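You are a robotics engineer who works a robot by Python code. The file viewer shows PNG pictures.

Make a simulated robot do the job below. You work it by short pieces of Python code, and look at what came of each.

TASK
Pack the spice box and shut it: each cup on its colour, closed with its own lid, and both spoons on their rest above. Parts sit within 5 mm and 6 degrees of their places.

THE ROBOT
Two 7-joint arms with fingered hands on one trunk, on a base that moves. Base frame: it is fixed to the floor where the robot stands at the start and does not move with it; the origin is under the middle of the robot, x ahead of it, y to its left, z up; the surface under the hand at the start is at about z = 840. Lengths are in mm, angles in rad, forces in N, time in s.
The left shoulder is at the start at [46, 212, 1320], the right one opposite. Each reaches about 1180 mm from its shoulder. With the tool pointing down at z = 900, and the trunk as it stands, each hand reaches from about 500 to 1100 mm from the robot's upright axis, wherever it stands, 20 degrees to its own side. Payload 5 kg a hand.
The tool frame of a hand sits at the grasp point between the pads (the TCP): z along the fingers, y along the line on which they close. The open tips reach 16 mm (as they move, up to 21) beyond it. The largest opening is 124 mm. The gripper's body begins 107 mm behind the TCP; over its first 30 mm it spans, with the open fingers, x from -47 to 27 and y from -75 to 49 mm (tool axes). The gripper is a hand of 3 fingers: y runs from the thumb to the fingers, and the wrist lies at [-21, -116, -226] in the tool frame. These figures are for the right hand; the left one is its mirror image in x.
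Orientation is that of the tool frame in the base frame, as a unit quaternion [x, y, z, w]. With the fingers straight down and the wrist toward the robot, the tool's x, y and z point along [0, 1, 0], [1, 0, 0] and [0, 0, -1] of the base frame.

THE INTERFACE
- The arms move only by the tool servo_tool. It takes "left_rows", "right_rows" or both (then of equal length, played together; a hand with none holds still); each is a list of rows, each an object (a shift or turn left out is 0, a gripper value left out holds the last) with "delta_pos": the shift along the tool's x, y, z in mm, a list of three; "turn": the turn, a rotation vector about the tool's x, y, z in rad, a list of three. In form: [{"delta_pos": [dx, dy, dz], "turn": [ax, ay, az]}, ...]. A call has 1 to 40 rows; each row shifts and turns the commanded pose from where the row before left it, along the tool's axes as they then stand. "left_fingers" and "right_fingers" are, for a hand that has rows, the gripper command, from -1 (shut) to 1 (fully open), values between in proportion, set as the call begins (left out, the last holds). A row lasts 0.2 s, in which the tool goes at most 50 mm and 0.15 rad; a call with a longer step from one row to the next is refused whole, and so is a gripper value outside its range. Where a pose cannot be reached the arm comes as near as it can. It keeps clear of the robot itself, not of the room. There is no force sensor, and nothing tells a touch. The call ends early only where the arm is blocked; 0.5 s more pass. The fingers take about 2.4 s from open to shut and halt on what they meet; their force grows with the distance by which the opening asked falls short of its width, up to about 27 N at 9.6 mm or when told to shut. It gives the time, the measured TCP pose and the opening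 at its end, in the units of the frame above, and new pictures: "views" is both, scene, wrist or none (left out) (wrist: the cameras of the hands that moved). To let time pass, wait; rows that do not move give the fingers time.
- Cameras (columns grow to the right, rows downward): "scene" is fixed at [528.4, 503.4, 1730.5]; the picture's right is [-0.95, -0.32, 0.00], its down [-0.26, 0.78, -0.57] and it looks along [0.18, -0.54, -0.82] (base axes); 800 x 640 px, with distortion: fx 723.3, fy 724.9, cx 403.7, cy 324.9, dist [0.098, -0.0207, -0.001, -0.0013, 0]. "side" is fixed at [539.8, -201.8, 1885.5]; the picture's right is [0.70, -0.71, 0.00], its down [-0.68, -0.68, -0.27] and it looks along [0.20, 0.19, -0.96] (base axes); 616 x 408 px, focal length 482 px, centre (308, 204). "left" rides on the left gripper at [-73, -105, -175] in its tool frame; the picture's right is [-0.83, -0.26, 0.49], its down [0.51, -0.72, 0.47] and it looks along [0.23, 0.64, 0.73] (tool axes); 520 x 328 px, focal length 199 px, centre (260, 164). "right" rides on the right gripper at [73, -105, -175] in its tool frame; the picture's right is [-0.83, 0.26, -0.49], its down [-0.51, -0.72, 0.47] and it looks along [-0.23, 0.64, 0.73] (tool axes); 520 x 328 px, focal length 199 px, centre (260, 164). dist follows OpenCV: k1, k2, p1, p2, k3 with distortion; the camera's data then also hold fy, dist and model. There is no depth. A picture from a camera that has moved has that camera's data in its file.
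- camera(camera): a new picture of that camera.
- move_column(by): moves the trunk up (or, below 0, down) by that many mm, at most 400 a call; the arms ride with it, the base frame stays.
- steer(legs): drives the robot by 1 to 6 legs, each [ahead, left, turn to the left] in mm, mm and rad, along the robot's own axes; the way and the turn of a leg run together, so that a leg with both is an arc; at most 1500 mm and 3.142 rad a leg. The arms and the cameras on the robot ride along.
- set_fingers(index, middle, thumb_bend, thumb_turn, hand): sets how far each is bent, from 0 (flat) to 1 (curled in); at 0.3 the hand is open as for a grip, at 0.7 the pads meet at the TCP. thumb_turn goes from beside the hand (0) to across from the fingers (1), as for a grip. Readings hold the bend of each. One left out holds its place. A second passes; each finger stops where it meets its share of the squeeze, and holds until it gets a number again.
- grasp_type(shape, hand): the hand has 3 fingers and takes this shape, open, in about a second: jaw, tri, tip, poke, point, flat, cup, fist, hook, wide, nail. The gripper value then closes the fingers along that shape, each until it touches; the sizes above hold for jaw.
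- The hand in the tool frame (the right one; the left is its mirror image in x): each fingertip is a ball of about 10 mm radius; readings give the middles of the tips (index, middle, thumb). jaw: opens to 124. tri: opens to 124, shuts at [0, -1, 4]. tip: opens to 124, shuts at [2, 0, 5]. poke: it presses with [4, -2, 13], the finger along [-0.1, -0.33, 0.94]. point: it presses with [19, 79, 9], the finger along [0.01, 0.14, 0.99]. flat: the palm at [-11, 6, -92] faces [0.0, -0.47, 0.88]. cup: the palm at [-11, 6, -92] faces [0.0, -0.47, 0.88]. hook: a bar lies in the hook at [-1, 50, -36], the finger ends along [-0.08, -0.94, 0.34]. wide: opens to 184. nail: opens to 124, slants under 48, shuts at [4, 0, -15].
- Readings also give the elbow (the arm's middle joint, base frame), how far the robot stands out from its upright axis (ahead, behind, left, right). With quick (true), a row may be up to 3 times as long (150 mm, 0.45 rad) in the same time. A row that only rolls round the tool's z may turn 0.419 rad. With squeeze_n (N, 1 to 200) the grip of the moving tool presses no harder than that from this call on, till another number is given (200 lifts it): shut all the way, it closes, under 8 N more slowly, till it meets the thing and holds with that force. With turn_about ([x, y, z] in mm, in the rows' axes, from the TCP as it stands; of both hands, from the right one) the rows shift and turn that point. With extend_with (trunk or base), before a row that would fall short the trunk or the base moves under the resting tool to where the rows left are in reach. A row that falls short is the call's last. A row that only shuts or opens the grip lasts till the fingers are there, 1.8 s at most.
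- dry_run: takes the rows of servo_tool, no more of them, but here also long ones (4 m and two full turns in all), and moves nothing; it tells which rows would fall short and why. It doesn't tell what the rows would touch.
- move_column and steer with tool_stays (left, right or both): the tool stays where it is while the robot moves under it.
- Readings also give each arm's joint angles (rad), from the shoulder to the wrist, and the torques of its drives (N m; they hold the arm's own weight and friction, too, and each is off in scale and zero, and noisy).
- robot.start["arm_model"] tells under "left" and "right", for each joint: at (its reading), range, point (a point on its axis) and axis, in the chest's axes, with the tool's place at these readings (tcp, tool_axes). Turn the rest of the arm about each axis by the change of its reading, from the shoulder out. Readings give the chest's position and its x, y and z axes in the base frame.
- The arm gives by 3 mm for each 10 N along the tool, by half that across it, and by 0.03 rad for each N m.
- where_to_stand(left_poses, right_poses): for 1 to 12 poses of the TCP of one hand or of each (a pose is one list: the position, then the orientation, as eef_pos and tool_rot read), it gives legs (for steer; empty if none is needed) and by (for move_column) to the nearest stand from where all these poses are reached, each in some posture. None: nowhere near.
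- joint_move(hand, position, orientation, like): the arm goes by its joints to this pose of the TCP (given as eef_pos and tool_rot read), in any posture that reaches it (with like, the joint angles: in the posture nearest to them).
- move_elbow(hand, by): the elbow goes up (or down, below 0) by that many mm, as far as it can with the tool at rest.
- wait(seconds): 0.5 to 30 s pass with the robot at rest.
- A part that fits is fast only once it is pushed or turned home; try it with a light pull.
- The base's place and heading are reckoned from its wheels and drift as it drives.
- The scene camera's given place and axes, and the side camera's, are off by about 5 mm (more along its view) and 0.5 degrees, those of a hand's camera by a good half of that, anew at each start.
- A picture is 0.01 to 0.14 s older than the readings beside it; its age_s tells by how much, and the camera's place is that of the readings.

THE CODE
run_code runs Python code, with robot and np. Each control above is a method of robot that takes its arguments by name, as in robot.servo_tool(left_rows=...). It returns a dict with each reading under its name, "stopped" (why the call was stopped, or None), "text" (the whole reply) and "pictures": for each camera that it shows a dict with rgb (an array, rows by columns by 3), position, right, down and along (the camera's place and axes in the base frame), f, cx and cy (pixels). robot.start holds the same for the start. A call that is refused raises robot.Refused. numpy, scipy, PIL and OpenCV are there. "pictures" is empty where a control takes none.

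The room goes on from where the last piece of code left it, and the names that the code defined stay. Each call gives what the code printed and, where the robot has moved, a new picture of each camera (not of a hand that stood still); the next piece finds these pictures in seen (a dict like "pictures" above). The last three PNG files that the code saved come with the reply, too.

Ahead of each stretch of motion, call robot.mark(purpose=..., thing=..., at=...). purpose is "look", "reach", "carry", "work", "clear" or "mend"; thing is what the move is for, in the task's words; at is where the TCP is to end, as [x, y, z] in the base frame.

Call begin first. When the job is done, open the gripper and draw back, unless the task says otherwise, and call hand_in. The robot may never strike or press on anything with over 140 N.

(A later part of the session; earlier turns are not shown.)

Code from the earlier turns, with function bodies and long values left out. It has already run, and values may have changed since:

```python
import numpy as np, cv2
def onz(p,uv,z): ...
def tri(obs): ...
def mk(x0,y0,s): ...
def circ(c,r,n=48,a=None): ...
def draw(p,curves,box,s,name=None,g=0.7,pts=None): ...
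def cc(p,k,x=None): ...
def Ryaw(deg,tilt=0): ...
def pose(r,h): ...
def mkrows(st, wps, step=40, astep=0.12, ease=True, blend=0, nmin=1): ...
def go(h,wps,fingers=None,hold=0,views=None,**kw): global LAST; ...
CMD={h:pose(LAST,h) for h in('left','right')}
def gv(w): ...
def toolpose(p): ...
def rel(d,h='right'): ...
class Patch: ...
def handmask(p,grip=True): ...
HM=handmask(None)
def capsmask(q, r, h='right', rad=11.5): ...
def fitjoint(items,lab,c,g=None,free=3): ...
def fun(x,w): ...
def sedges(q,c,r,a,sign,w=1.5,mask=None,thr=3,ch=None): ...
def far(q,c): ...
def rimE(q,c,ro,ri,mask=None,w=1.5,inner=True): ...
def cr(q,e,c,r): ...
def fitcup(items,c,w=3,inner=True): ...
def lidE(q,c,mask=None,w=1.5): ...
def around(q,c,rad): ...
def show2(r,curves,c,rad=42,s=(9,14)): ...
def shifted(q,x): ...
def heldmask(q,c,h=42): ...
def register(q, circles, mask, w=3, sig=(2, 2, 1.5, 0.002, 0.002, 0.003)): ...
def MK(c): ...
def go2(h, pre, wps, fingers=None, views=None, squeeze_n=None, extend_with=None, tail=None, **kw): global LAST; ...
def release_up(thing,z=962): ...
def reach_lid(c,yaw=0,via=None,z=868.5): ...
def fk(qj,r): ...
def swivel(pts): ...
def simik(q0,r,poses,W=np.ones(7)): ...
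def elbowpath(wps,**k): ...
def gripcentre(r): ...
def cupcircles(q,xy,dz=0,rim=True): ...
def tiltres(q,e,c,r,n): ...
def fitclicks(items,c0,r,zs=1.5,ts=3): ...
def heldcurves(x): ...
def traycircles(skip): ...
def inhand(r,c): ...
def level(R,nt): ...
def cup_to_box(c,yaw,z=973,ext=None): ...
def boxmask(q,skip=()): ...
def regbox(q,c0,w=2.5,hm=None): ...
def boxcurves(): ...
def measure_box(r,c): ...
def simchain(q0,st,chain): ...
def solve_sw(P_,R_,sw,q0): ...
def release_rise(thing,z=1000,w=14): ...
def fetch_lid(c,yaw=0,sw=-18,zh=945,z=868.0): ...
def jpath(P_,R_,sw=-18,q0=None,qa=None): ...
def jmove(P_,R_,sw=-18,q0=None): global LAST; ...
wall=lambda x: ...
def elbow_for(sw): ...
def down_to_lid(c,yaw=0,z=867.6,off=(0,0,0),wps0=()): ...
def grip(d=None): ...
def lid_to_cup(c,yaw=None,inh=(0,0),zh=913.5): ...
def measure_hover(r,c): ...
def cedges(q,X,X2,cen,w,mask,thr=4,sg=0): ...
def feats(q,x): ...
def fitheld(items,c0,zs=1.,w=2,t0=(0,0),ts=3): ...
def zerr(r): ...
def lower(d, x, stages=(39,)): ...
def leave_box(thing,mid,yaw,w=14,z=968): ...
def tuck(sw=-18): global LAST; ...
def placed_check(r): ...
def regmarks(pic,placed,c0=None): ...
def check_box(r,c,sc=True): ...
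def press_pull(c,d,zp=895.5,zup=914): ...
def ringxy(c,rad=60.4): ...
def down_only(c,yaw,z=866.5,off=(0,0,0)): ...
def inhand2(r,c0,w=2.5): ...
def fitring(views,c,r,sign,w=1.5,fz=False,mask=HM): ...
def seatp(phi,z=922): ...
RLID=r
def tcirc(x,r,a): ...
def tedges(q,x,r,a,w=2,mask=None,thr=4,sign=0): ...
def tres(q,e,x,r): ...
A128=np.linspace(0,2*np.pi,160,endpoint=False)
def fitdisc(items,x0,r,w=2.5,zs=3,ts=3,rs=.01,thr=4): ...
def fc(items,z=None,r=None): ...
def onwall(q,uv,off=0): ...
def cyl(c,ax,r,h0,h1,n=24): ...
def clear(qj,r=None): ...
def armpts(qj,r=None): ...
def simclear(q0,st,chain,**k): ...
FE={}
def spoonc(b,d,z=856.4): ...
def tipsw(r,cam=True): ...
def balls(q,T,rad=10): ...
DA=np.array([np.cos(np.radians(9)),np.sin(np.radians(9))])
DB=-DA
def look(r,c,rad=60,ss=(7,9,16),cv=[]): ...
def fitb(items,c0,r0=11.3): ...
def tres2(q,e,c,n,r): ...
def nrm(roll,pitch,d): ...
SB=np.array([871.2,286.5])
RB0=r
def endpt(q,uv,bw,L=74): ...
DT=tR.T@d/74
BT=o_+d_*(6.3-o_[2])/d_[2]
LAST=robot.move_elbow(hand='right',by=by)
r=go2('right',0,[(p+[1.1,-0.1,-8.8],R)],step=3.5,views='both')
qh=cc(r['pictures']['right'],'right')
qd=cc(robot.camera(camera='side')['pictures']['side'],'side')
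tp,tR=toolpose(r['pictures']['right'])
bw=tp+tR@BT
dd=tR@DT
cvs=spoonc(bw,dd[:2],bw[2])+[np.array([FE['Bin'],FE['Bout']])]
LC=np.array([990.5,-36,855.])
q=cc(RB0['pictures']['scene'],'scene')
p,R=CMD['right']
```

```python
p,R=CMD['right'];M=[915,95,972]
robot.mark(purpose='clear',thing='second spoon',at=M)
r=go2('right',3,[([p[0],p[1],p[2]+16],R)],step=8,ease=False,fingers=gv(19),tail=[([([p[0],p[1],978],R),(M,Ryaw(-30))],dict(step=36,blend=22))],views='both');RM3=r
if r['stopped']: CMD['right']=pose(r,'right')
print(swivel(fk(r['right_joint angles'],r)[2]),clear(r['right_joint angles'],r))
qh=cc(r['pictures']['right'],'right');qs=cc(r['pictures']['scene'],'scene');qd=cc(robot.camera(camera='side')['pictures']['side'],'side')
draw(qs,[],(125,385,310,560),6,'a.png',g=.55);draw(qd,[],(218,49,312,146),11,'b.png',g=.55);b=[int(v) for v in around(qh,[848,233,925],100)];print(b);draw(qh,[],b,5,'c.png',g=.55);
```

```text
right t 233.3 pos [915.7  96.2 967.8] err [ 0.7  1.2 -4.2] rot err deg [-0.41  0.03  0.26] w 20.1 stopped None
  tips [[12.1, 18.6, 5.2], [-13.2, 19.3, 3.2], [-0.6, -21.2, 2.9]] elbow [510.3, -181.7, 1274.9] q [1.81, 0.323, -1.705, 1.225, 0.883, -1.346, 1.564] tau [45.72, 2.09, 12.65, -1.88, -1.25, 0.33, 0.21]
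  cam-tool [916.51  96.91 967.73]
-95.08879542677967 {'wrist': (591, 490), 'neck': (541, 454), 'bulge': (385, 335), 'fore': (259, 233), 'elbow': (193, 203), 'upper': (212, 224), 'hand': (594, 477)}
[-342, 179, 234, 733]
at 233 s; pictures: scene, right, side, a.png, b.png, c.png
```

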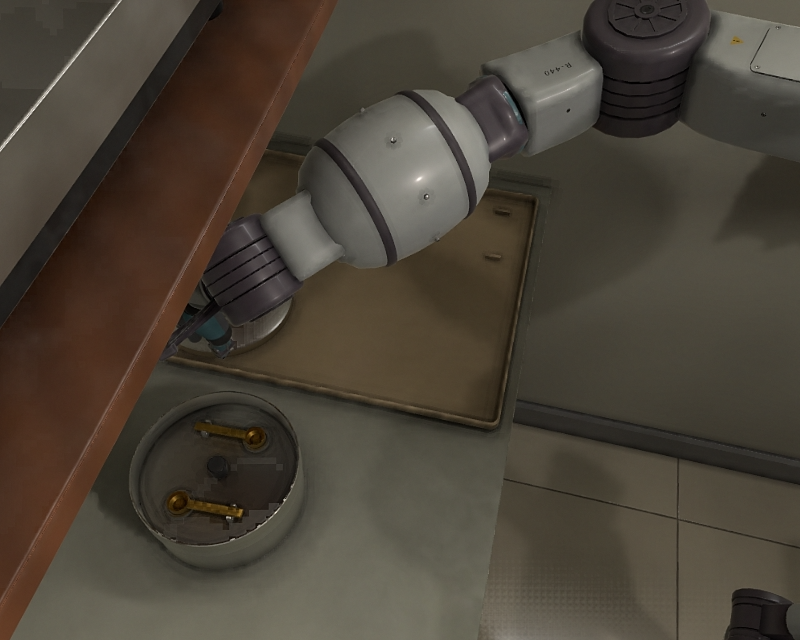

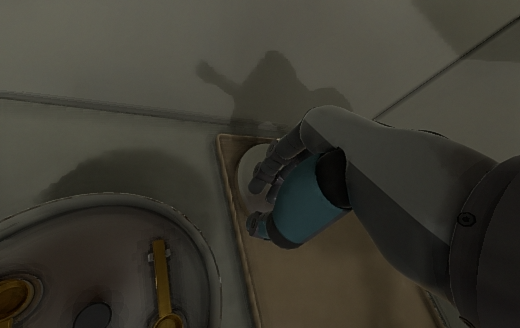

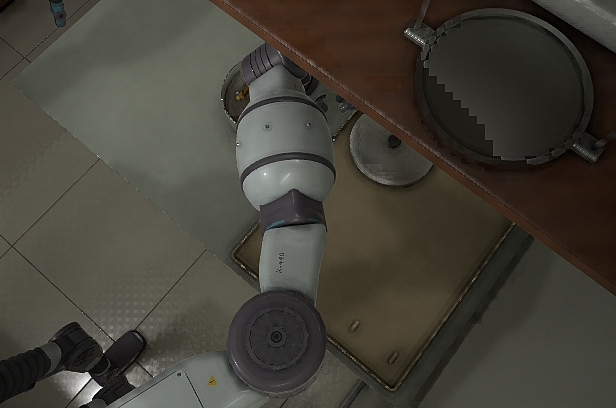

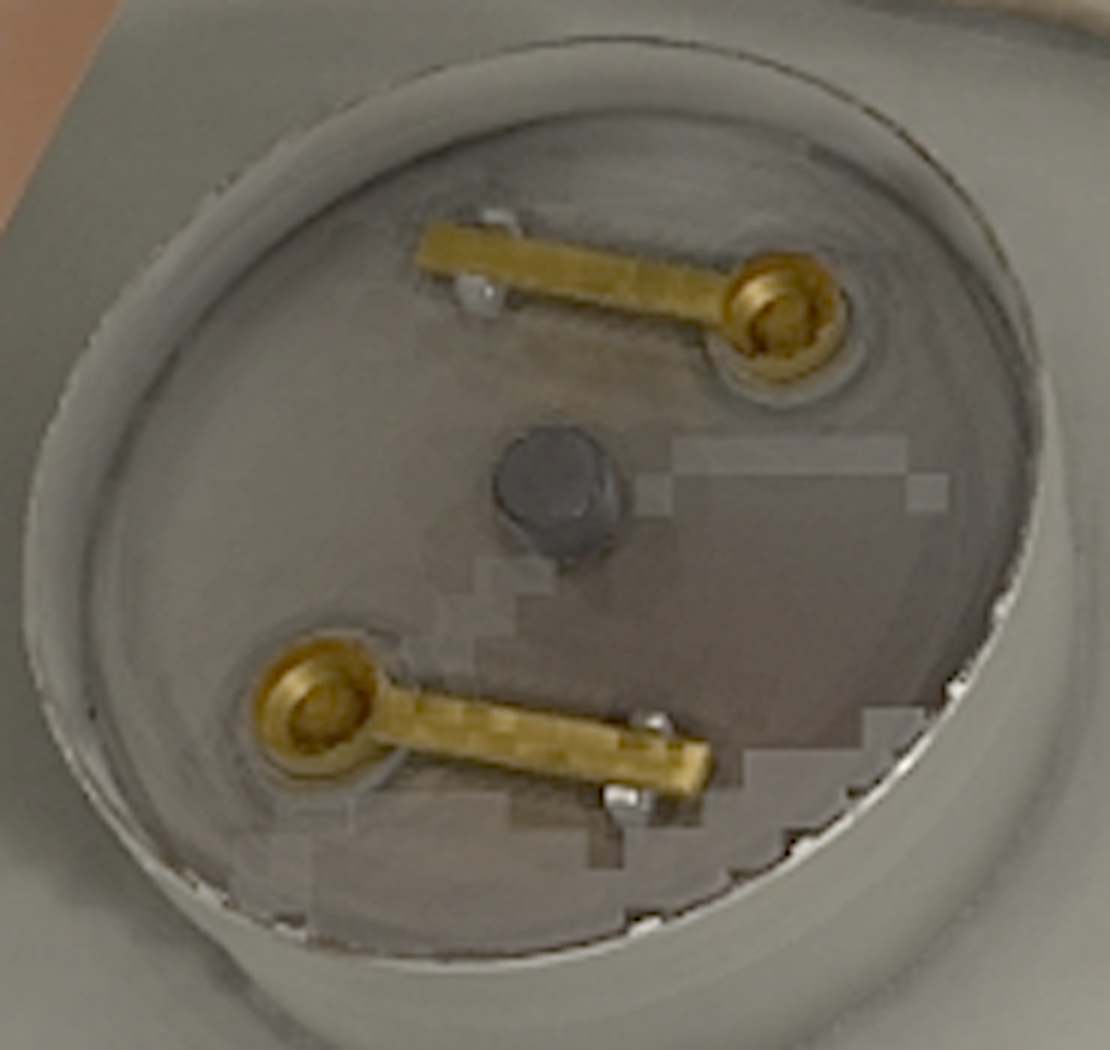

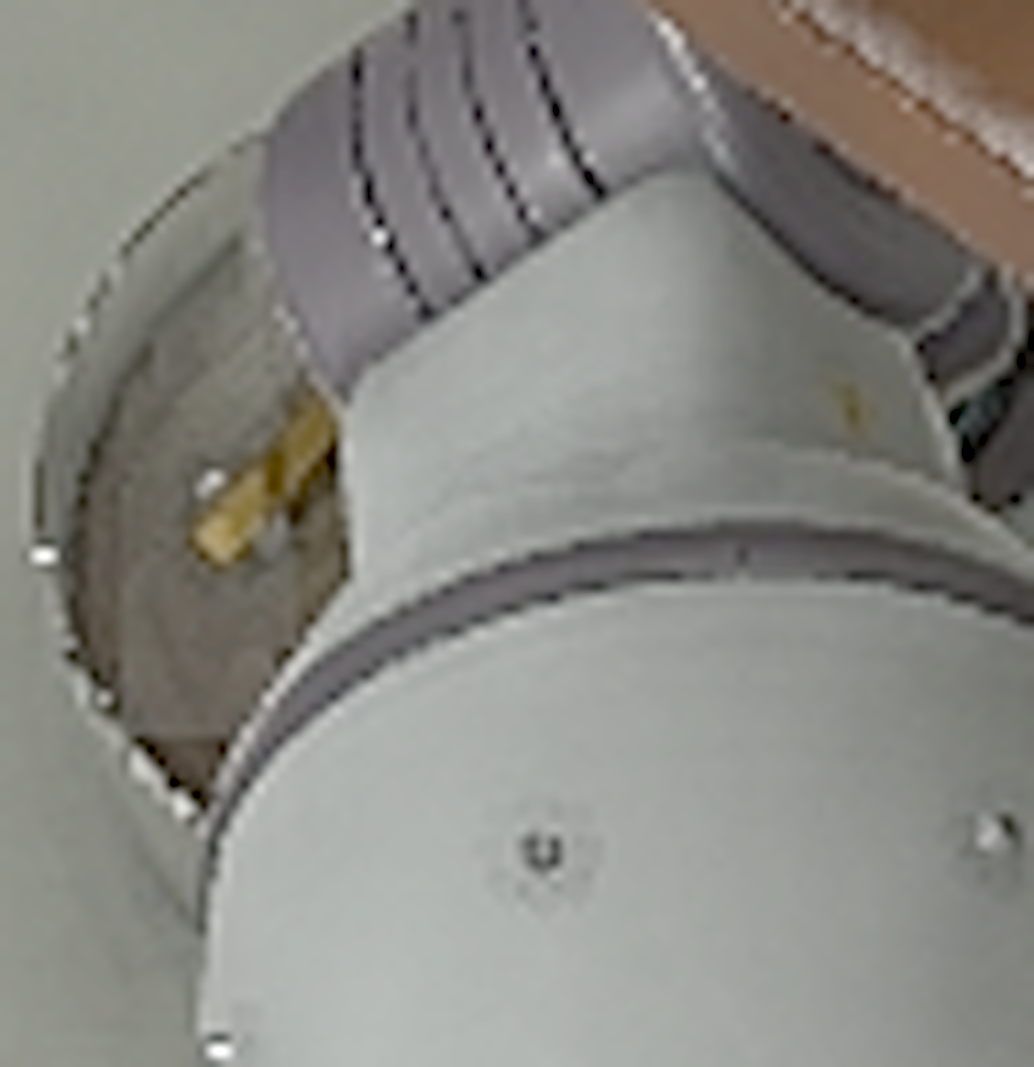

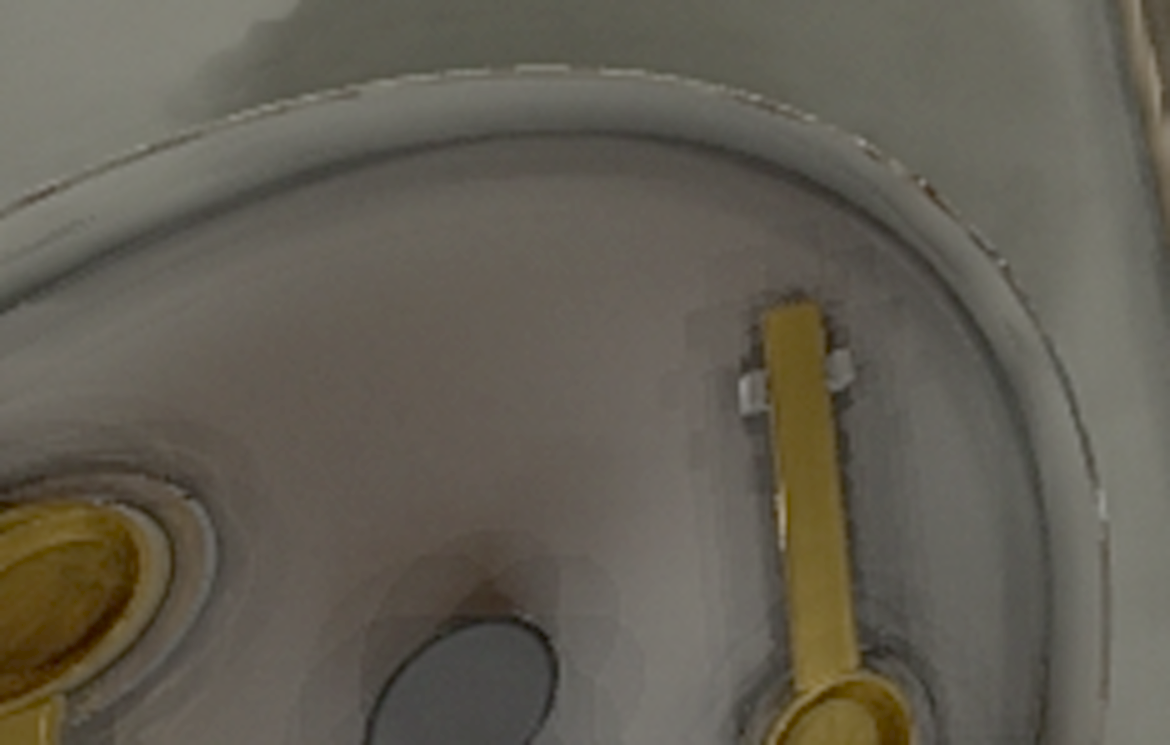

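```python
g2=mk(125,385,6);g3=mk(218,49,11);g1=mk(0,179,5)
for nm,b_,e_,ring,fk_ in(('A',(783,303),(422,248),np.array([823.8,182.2]),(FE['Ain']+FE['Aout'])/2),('B',(318,697),(705,772),SB,(FE['Bin']+FE['Bout'])/2)):
    B_,E_=onz(qs,g2(*b_),916),onz(qs,g2(*e_),916);d=E_-B_;s_=fk_[:2]-ring
    print(nm,'bowl off ring',(B_[:2]-ring).round(1),'len',np.linalg.norm(d).round(1),'turn off',np.degrees(np.arctan2(d[1],d[0])-np.arctan2(s_[1],s_[0])).round(1))
print('B end',tri([(qs,g2(705,772)),(qd,g3(208,548))]),'A end',tri([(qs,g2(422,248)),(qh,g1(793,304))]))
cvs=spoonc([823.8,182.2],DA,916)+spoonc(SB,DB,916)+[circ([848.3,233.2,930],95.5,160),circ([848.3,233.2,904.5],94,160)]
draw(qs,cvs,(125,385,310,560),6,'a.png',g=.55);SPK=qs
```

```text
A bowl off ring [ 1.5 -1.4] len 75.7 turn off 0.4
B bowl off ring [ 1.2 -2.7] len 76.8 turn off -1.7
B end (array([797.87, 273.62, 914.59]), [array([-0.9, -0.3]), array([-0.3,  0.4])]) A end (array([901.92, 190.82, 911.12]), [array([ 0.3, -0.1]), array([-0.3, -0.3])])
at 233 s; pictures: a.png
```

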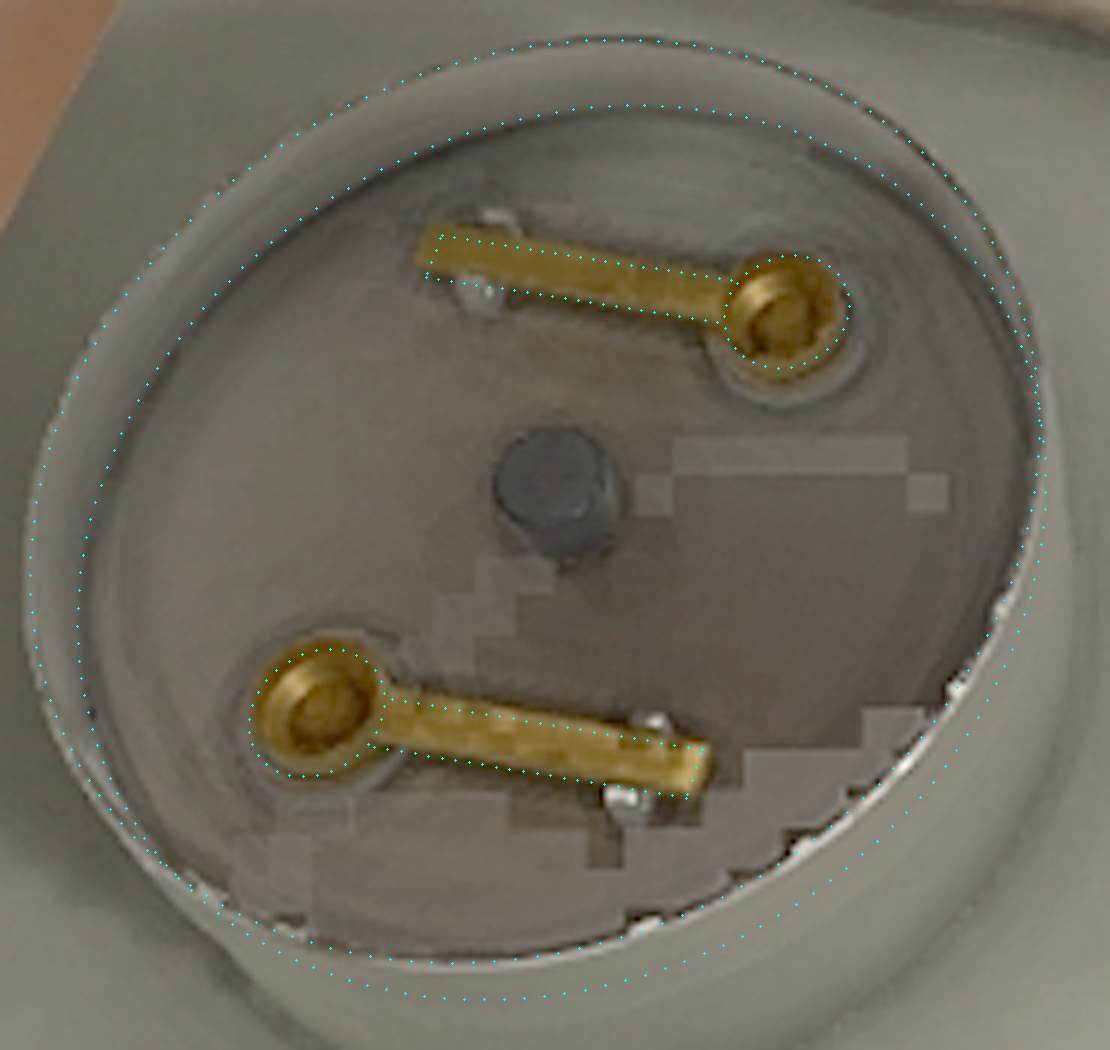

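```python
robot.mark(purpose='reach',thing='box lid',at=[990,-36,877])
RL=Ryaw(-20);T_=np.r_[LC[:2],0]-RL@[0,1.3,0]
r=go2('right',0,[([T_[0]-3,T_[1]+4,932],RL),([T_[0]-0.5,T_[1]-1,907],RL)],fingers=gv(48),blend=14,views='both');RL1=r
if r['stopped']: CMD['right']=pose(r,'right')
qh=cc(r['pictures']['right'],'right');print(T_,gripcentre(r))
draw(qh,[circ(LC+[0,0,1.5],100.3,120),circ(LC+[0,0,23.5],14.5,30)],(150,120,345,328),5,'a.png',g=.55);
```

```text
right t 235.2 pos [989.2 -35.9 902.3] err [ 0.42  0.66 -4.7 ] rot err deg [-0.23  0.12 -0.2 ] w 49.0 stopped None
  tips [[11.6, 34.1, 5.2], [-12.6, 34.0, 4.1], [0.3, -34.9, 3.1]] elbow [496.9, -217.7, 1233.5] q [1.726, 0.394, -1.689, 0.955, 0.934, -1.0, 1.171] tau [47.99, 2.74, 10.94, -2.15, -0.91, 0.59, 0.24]
  cam-tool [990.84 -34.25 903.47]
[989.28 -35.56   0.  ] (array([-0.36,  0.63]), np.float64(35.539855104179864))
at 235 s; pictures: scene, right, side, a.png
```

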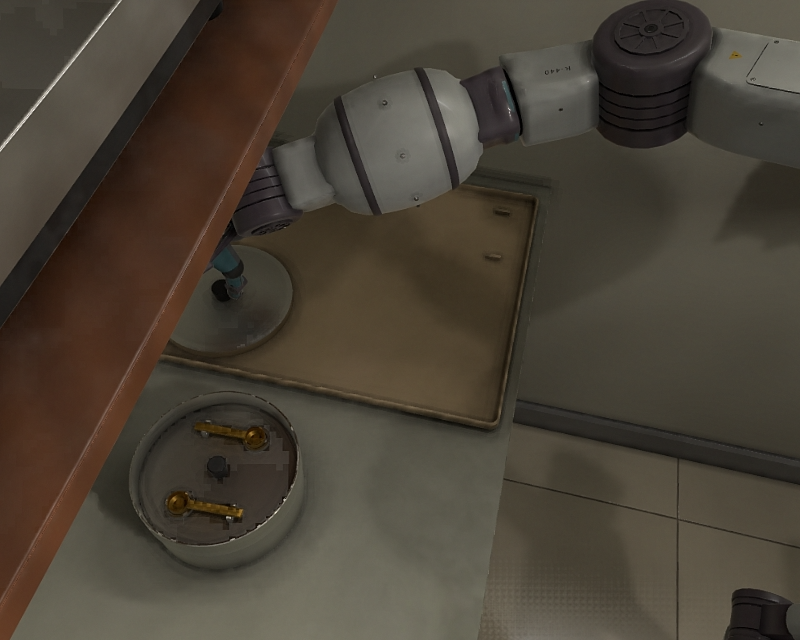

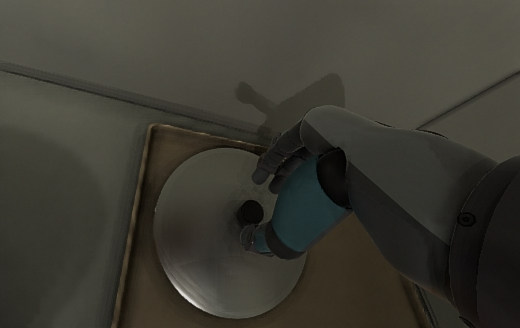

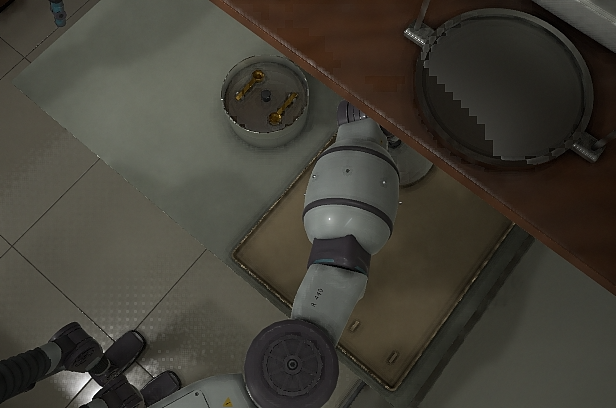

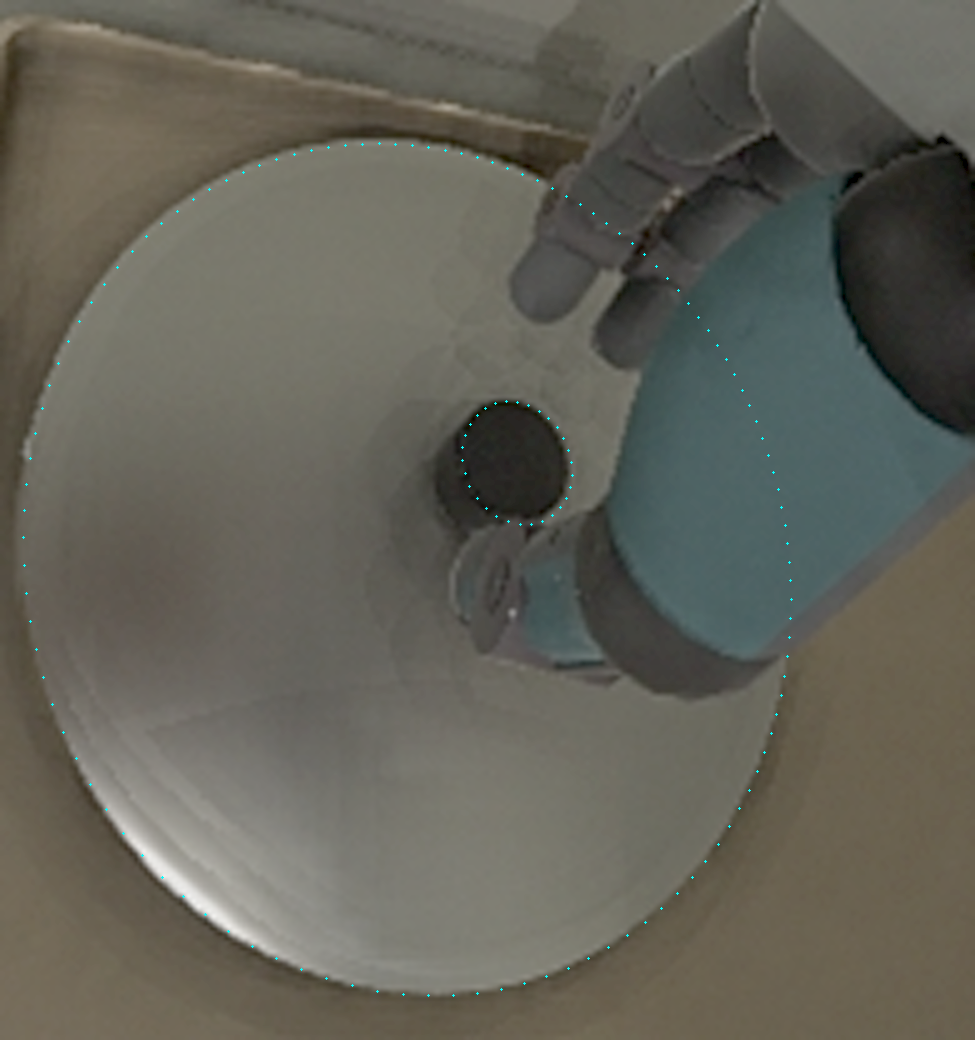

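```python
qd0=cc(robot.camera(camera='side')['pictures']['side'],'side');draw(qd0,spoonc([823.8,182.2],DA,916)+spoonc(SB,DB,916),(225,58,305,135),13,'c.png',g=.55)
tp,tR=toolpose(r['pictures']['right'])
x,E=fitdisc([(qh,A128,HM,0)],np.r_[LC[:2],856.5,0,0],100.3,zs=.01,ts=.01,rs=3);LR=x[5]
d=x[:3]-(tp+tR@[0,1.3,0]);print(d)
go('right',[rel([d[0],d[1],-25.5])],step=11)
r=go('right',[],fingers=-1,hold=3,squeeze_n=27,views='both');RL2=r;tp,tR=toolpose(r['pictures']['right']);print(gripcentre(r),tp)
qh=cc(r['pictures']['right'],'right');x,E=fitdisc([(qh,A128,HM,0)],np.r_[LC[:2],856.5,0,0],LR,zs=3,ts=.01);print('in tool',tR.T@(x[:3]-tp))
draw(qh,[tcirc(x,LR,A128)],(150,120,345,328),5,'a.png',g=.55);
```

```text
c [991.39 -35.41 856.5 ] tilt [-0. -0.] r 100.67 [117] med mm 0.12
[ -0.68  -0.71 -46.97]
right t 236.4 pos [990.6 -35.6 879.7] err [ 2.5   1.67 -1.8 ] rot err deg [-0.38  0.15 -0.2 ] w 49.0 stopped None
  tips [[11.6, 34.1, 5.2], [-12.6, 34.0, 4.1], [0.3, -34.9, 3.1]] elbow [495.3, -209.9, 1221.8] q [1.696, 0.38, -1.686, 0.925, 0.916, -0.976, 1.176] tau [46.94, 3.28, 11.73, -2.09, -0.93, 0.48, 0.12]
right t 238.7 pos [989.9 -35.4 878.8] err [ 1.8   1.87 -2.7 ] rot err deg [-0.38  0.15 -0.2 ] w 21.1 stopped None
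  tips [[12.3, 15.8, 5.1], [-12.8, 17.9, 4.4], [-0.2, -23.9, 3.0]] elbow [495.3, -209.9, 1221.8] q [1.696, 0.38, -1.686, 0.925, 0.916, -0.976, 1.175] tau [47.59, 3.51, 10.77, -2.8, -0.9, 0.69, 0.07]
(array([-1.79, -1.58]), np.float64(22.37585829638715)) [988.96 -36.21 879.94]
c [989.08 -38.7  856.25] tilt [-0. -0.] r 100.67 [121] med mm 0.09
in tool [-2.11  0.97 23.71]
at 239 s; pictures: scene, right, side, c.png, a.png
```

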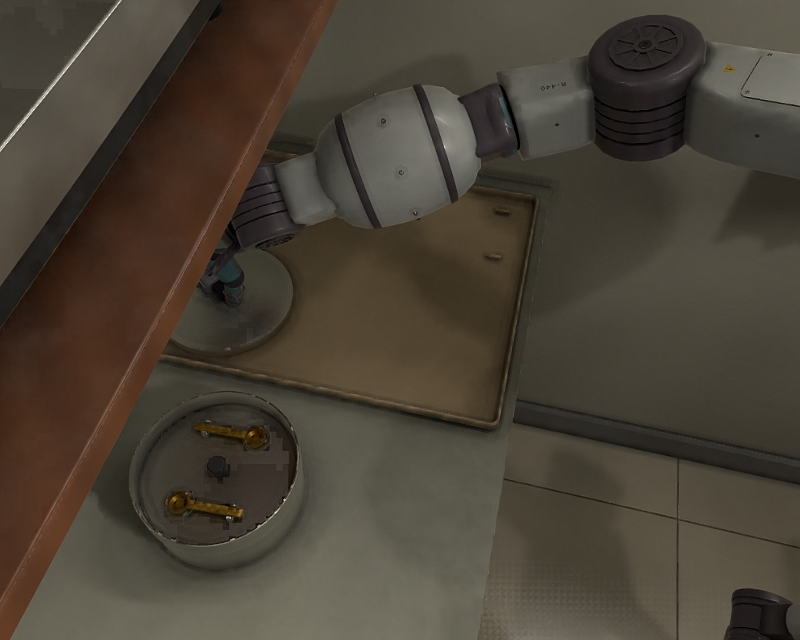

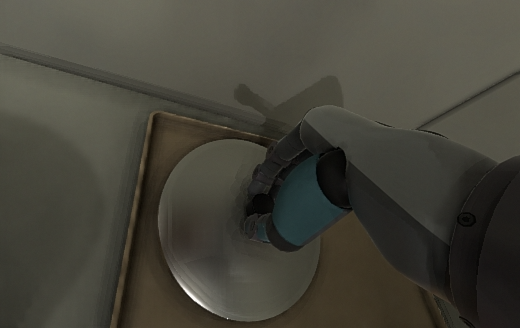

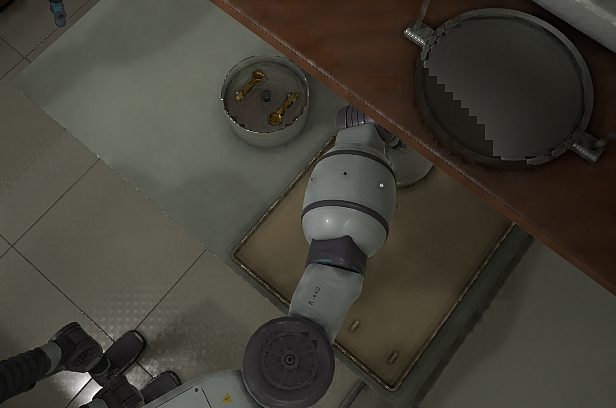

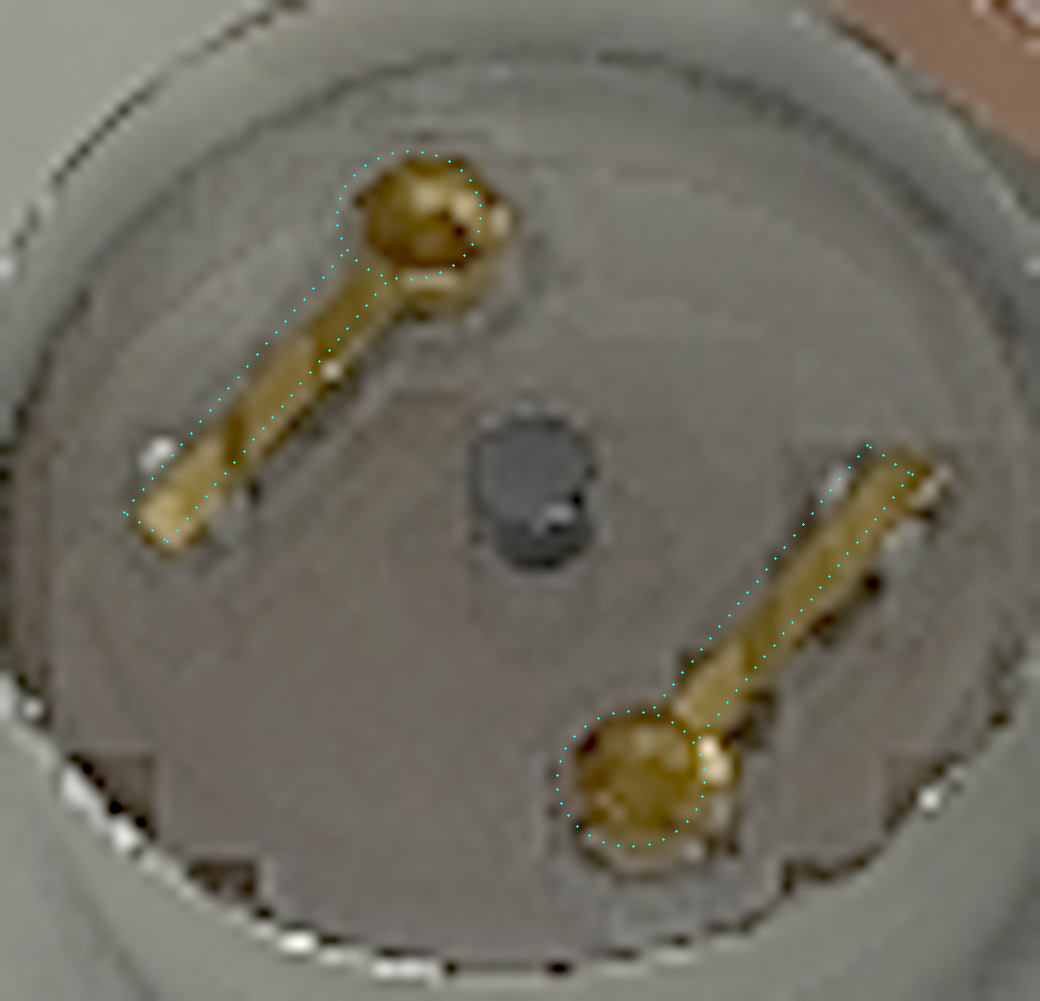

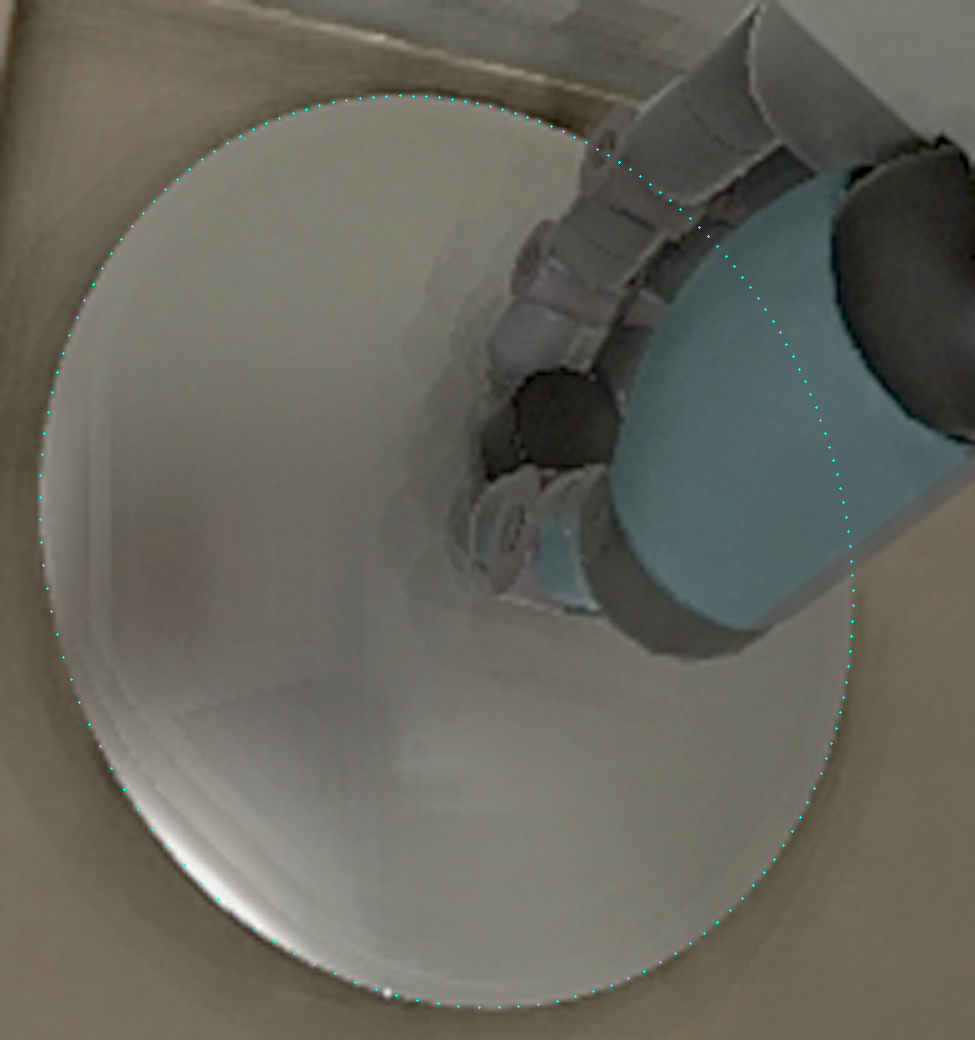

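```python
qs=cc(r['pictures']['scene'],'scene');qd=cc(seen['side'],'side');QS0,QD0=qs,qd
def shiftof(a,b,box):
    x0,y0,x1,y1=box;A=cv2.cvtColor(a[y0:y1,x0:x1],cv2.COLOR_RGB2GRAY).astype(np.float32);B=cv2.cvtColor(b[y0:y1,x0:x1],cv2.COLOR_RGB2GRAY).astype(np.float32)
    return A,B
draw(qs,[circ([848.3,233.2,930.3],95.5,120)],(122,384,306,566),6,'a.png',g=.6);draw(qd,[circ([848.3,233.2,930.3],95.5,90)],(218,49,312,146),11,'b.png',g=.6)
p,R=CMD['right']
wps=[([p[0]-4,p[1]+8,958],R),([935,75,997],R),([848.5,233.5,995],R)]
_,o=mkrows(CMD['right'],wps+[([848.5,233.5,945],R)]);s=simik(LAST['right_joint angles'],LAST,o)
for qq,_ in s[::3]:
    A_=np.vstack(list(armpts(qq).values()));c=clear(qq);print(qq,'top under shelf',A_[A_[:,0]>690][:,2].max().round(),'rail',min(v[0] for v in c.values()))
```

```text
[ 1.72  0.41 -1.68  0.97  0.92 -1.    1.18] top under shelf 1239.0 rail 136
[ 1.8   0.42 -1.67  1.13  0.93 -1.14  1.25] top under shelf 1298.0 rail 158
[ 1.83  0.35 -1.67  1.28  0.9  -1.29  1.42] top under shelf 1316.0 rail 190
[ 1.83  0.24 -1.68  1.35  0.88 -1.4   1.57] top under shelf 1308.0 rail 230
[ 1.78  0.2  -1.71  1.33  0.83 -1.38  1.62] top under shelf 1261.0 rail 231
at 239 s; pictures: a.png, b.png
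```

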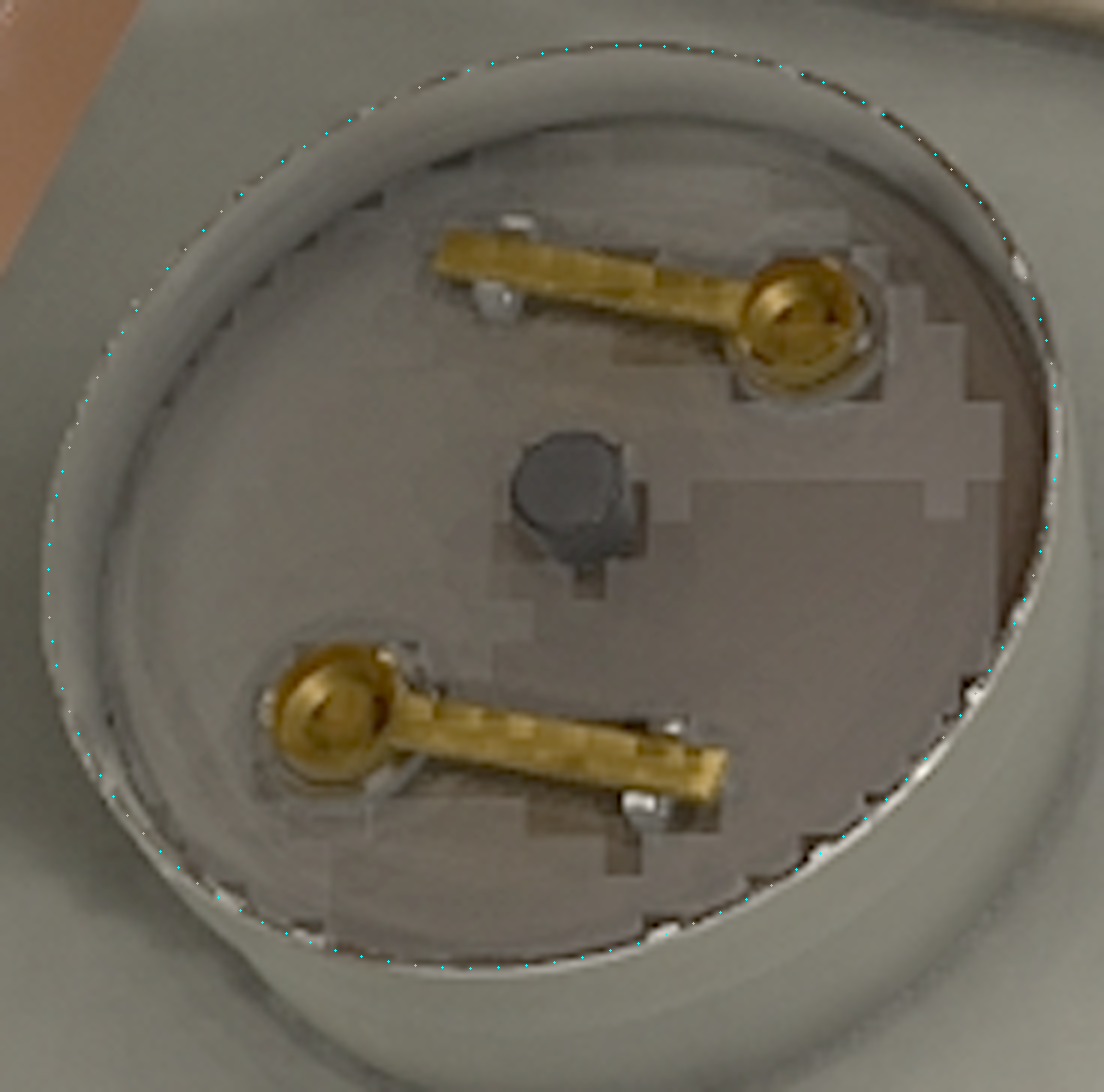

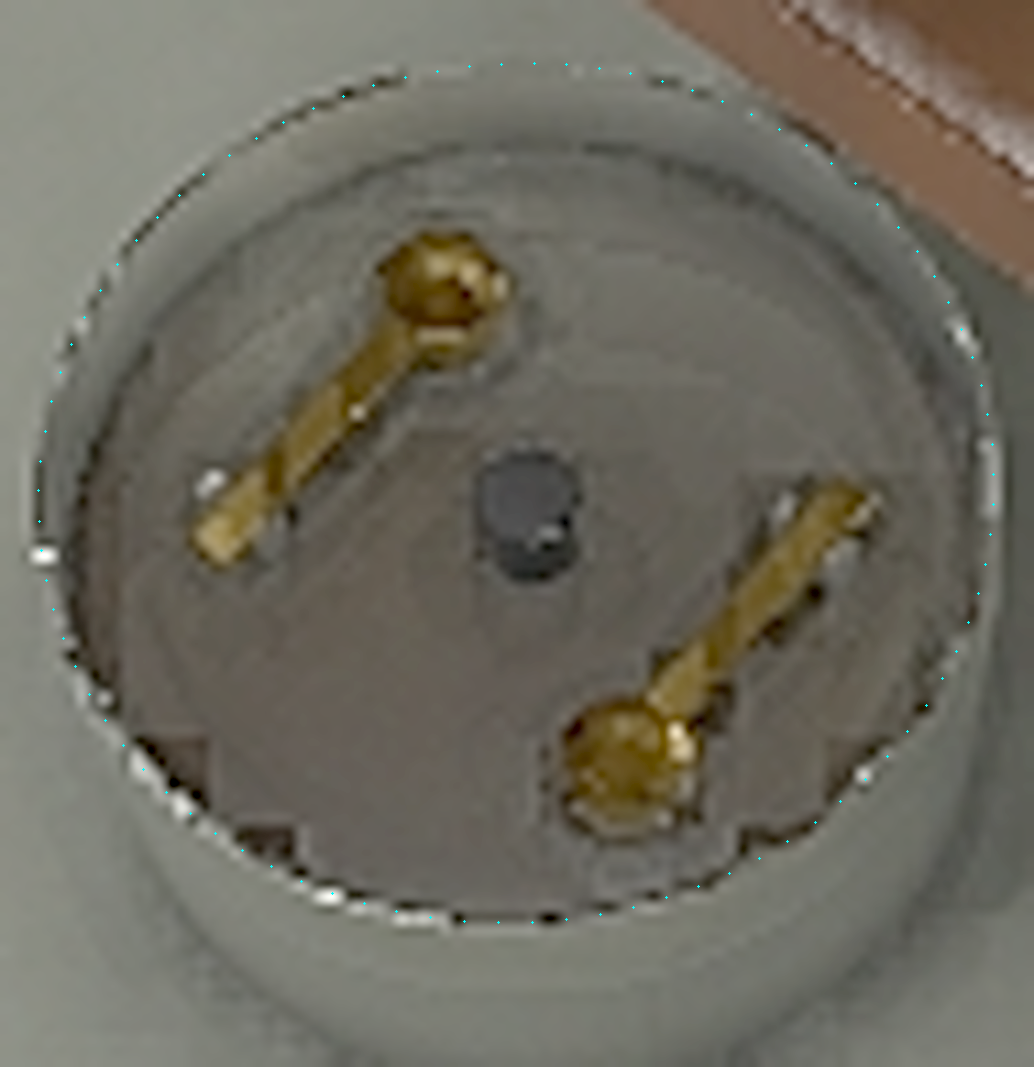

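```python
robot.mark(purpose='carry',thing='box lid',at=[848,235,953])
p,R=CMD['right'];RIM=np.array([848.4,233.2,930.3]);LT=np.array([-2.1,1.0,23.7])
T_=RIM-R@LT+[-1.3,-1.4,0];print(T_)
wps=[([p[0]-4,p[1]+8,958],R),([935,75,999],R),([T_[0]+3,T_[1]-8,997],R),([T_[0],T_[1],986],R)]
r=go2('right',0,[(p+[0,0,14],R)],step=7,ease=False,tail=[(wps,dict(step=30,blend=30))],views='both');RL3=r
if r['stopped']: CMD['right']=pose(r,'right')
def lidlook(r,x0=None):
    qh=cc(r['pictures']['right'],'right');qs=cc(r['pictures']['scene'],'scene');qd=cc(robot.camera(camera='side')['pictures']['side'],'side');tp,tR=toolpose(r['pictures']['right'])
    x,E=fitdisc([(qh,A128,HM,0)],np.r_[tp+tR@LT,0,0],LR,zs=2,ts=2);print('in tool',tR.T@(x[:3]-tp),gripcentre(r))
    cv=[tcirc(x,LR,A128[::2]),circ(RIM,96.3,60)]
    draw(qh,cv,(140,120,345,328),5,'a.png',g=.55);draw(qs,cv,(100,365,320,580),5,'b.png',g=.55);draw(qd,cv,(210,35,320,150),9,'c.png',g=.55);return qh,qs,qd,x
qh,qs,qd,xh=lidlook(r)
```

```text
[846.88 234.12 954.  ]
right t 242.8 pos [849.  234.4 982.2] err [ 2.12  0.28 -3.8 ] rot err deg [-0.38  0.15 -0.2 ] w 18.0 stopped None
  tips [[12.7, 15.0, 5.5], [-12.8, 18.3, 5.2], [-0.1, -22.6, 2.6]] elbow [517.9, -126.8, 1276.0] q [1.82, 0.204, -1.695, 1.346, 0.873, -1.414, 1.602] tau [44.08, 1.31, 14.27, -2.09, -1.41, 0.35, 0.21]
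  cam-tool [848.11 235.52 982.54]
c [848.43 233.08 958.69] tilt [-0.12 -0.57] r 100.67 [115] med mm 0.09
in tool [-2.02  1.15 23.86] (array([-2.32, -0.87]), np.float64(21.84616672337598))
at 243 s; pictures: scene, right, side, a.png, b.png, c.png
```

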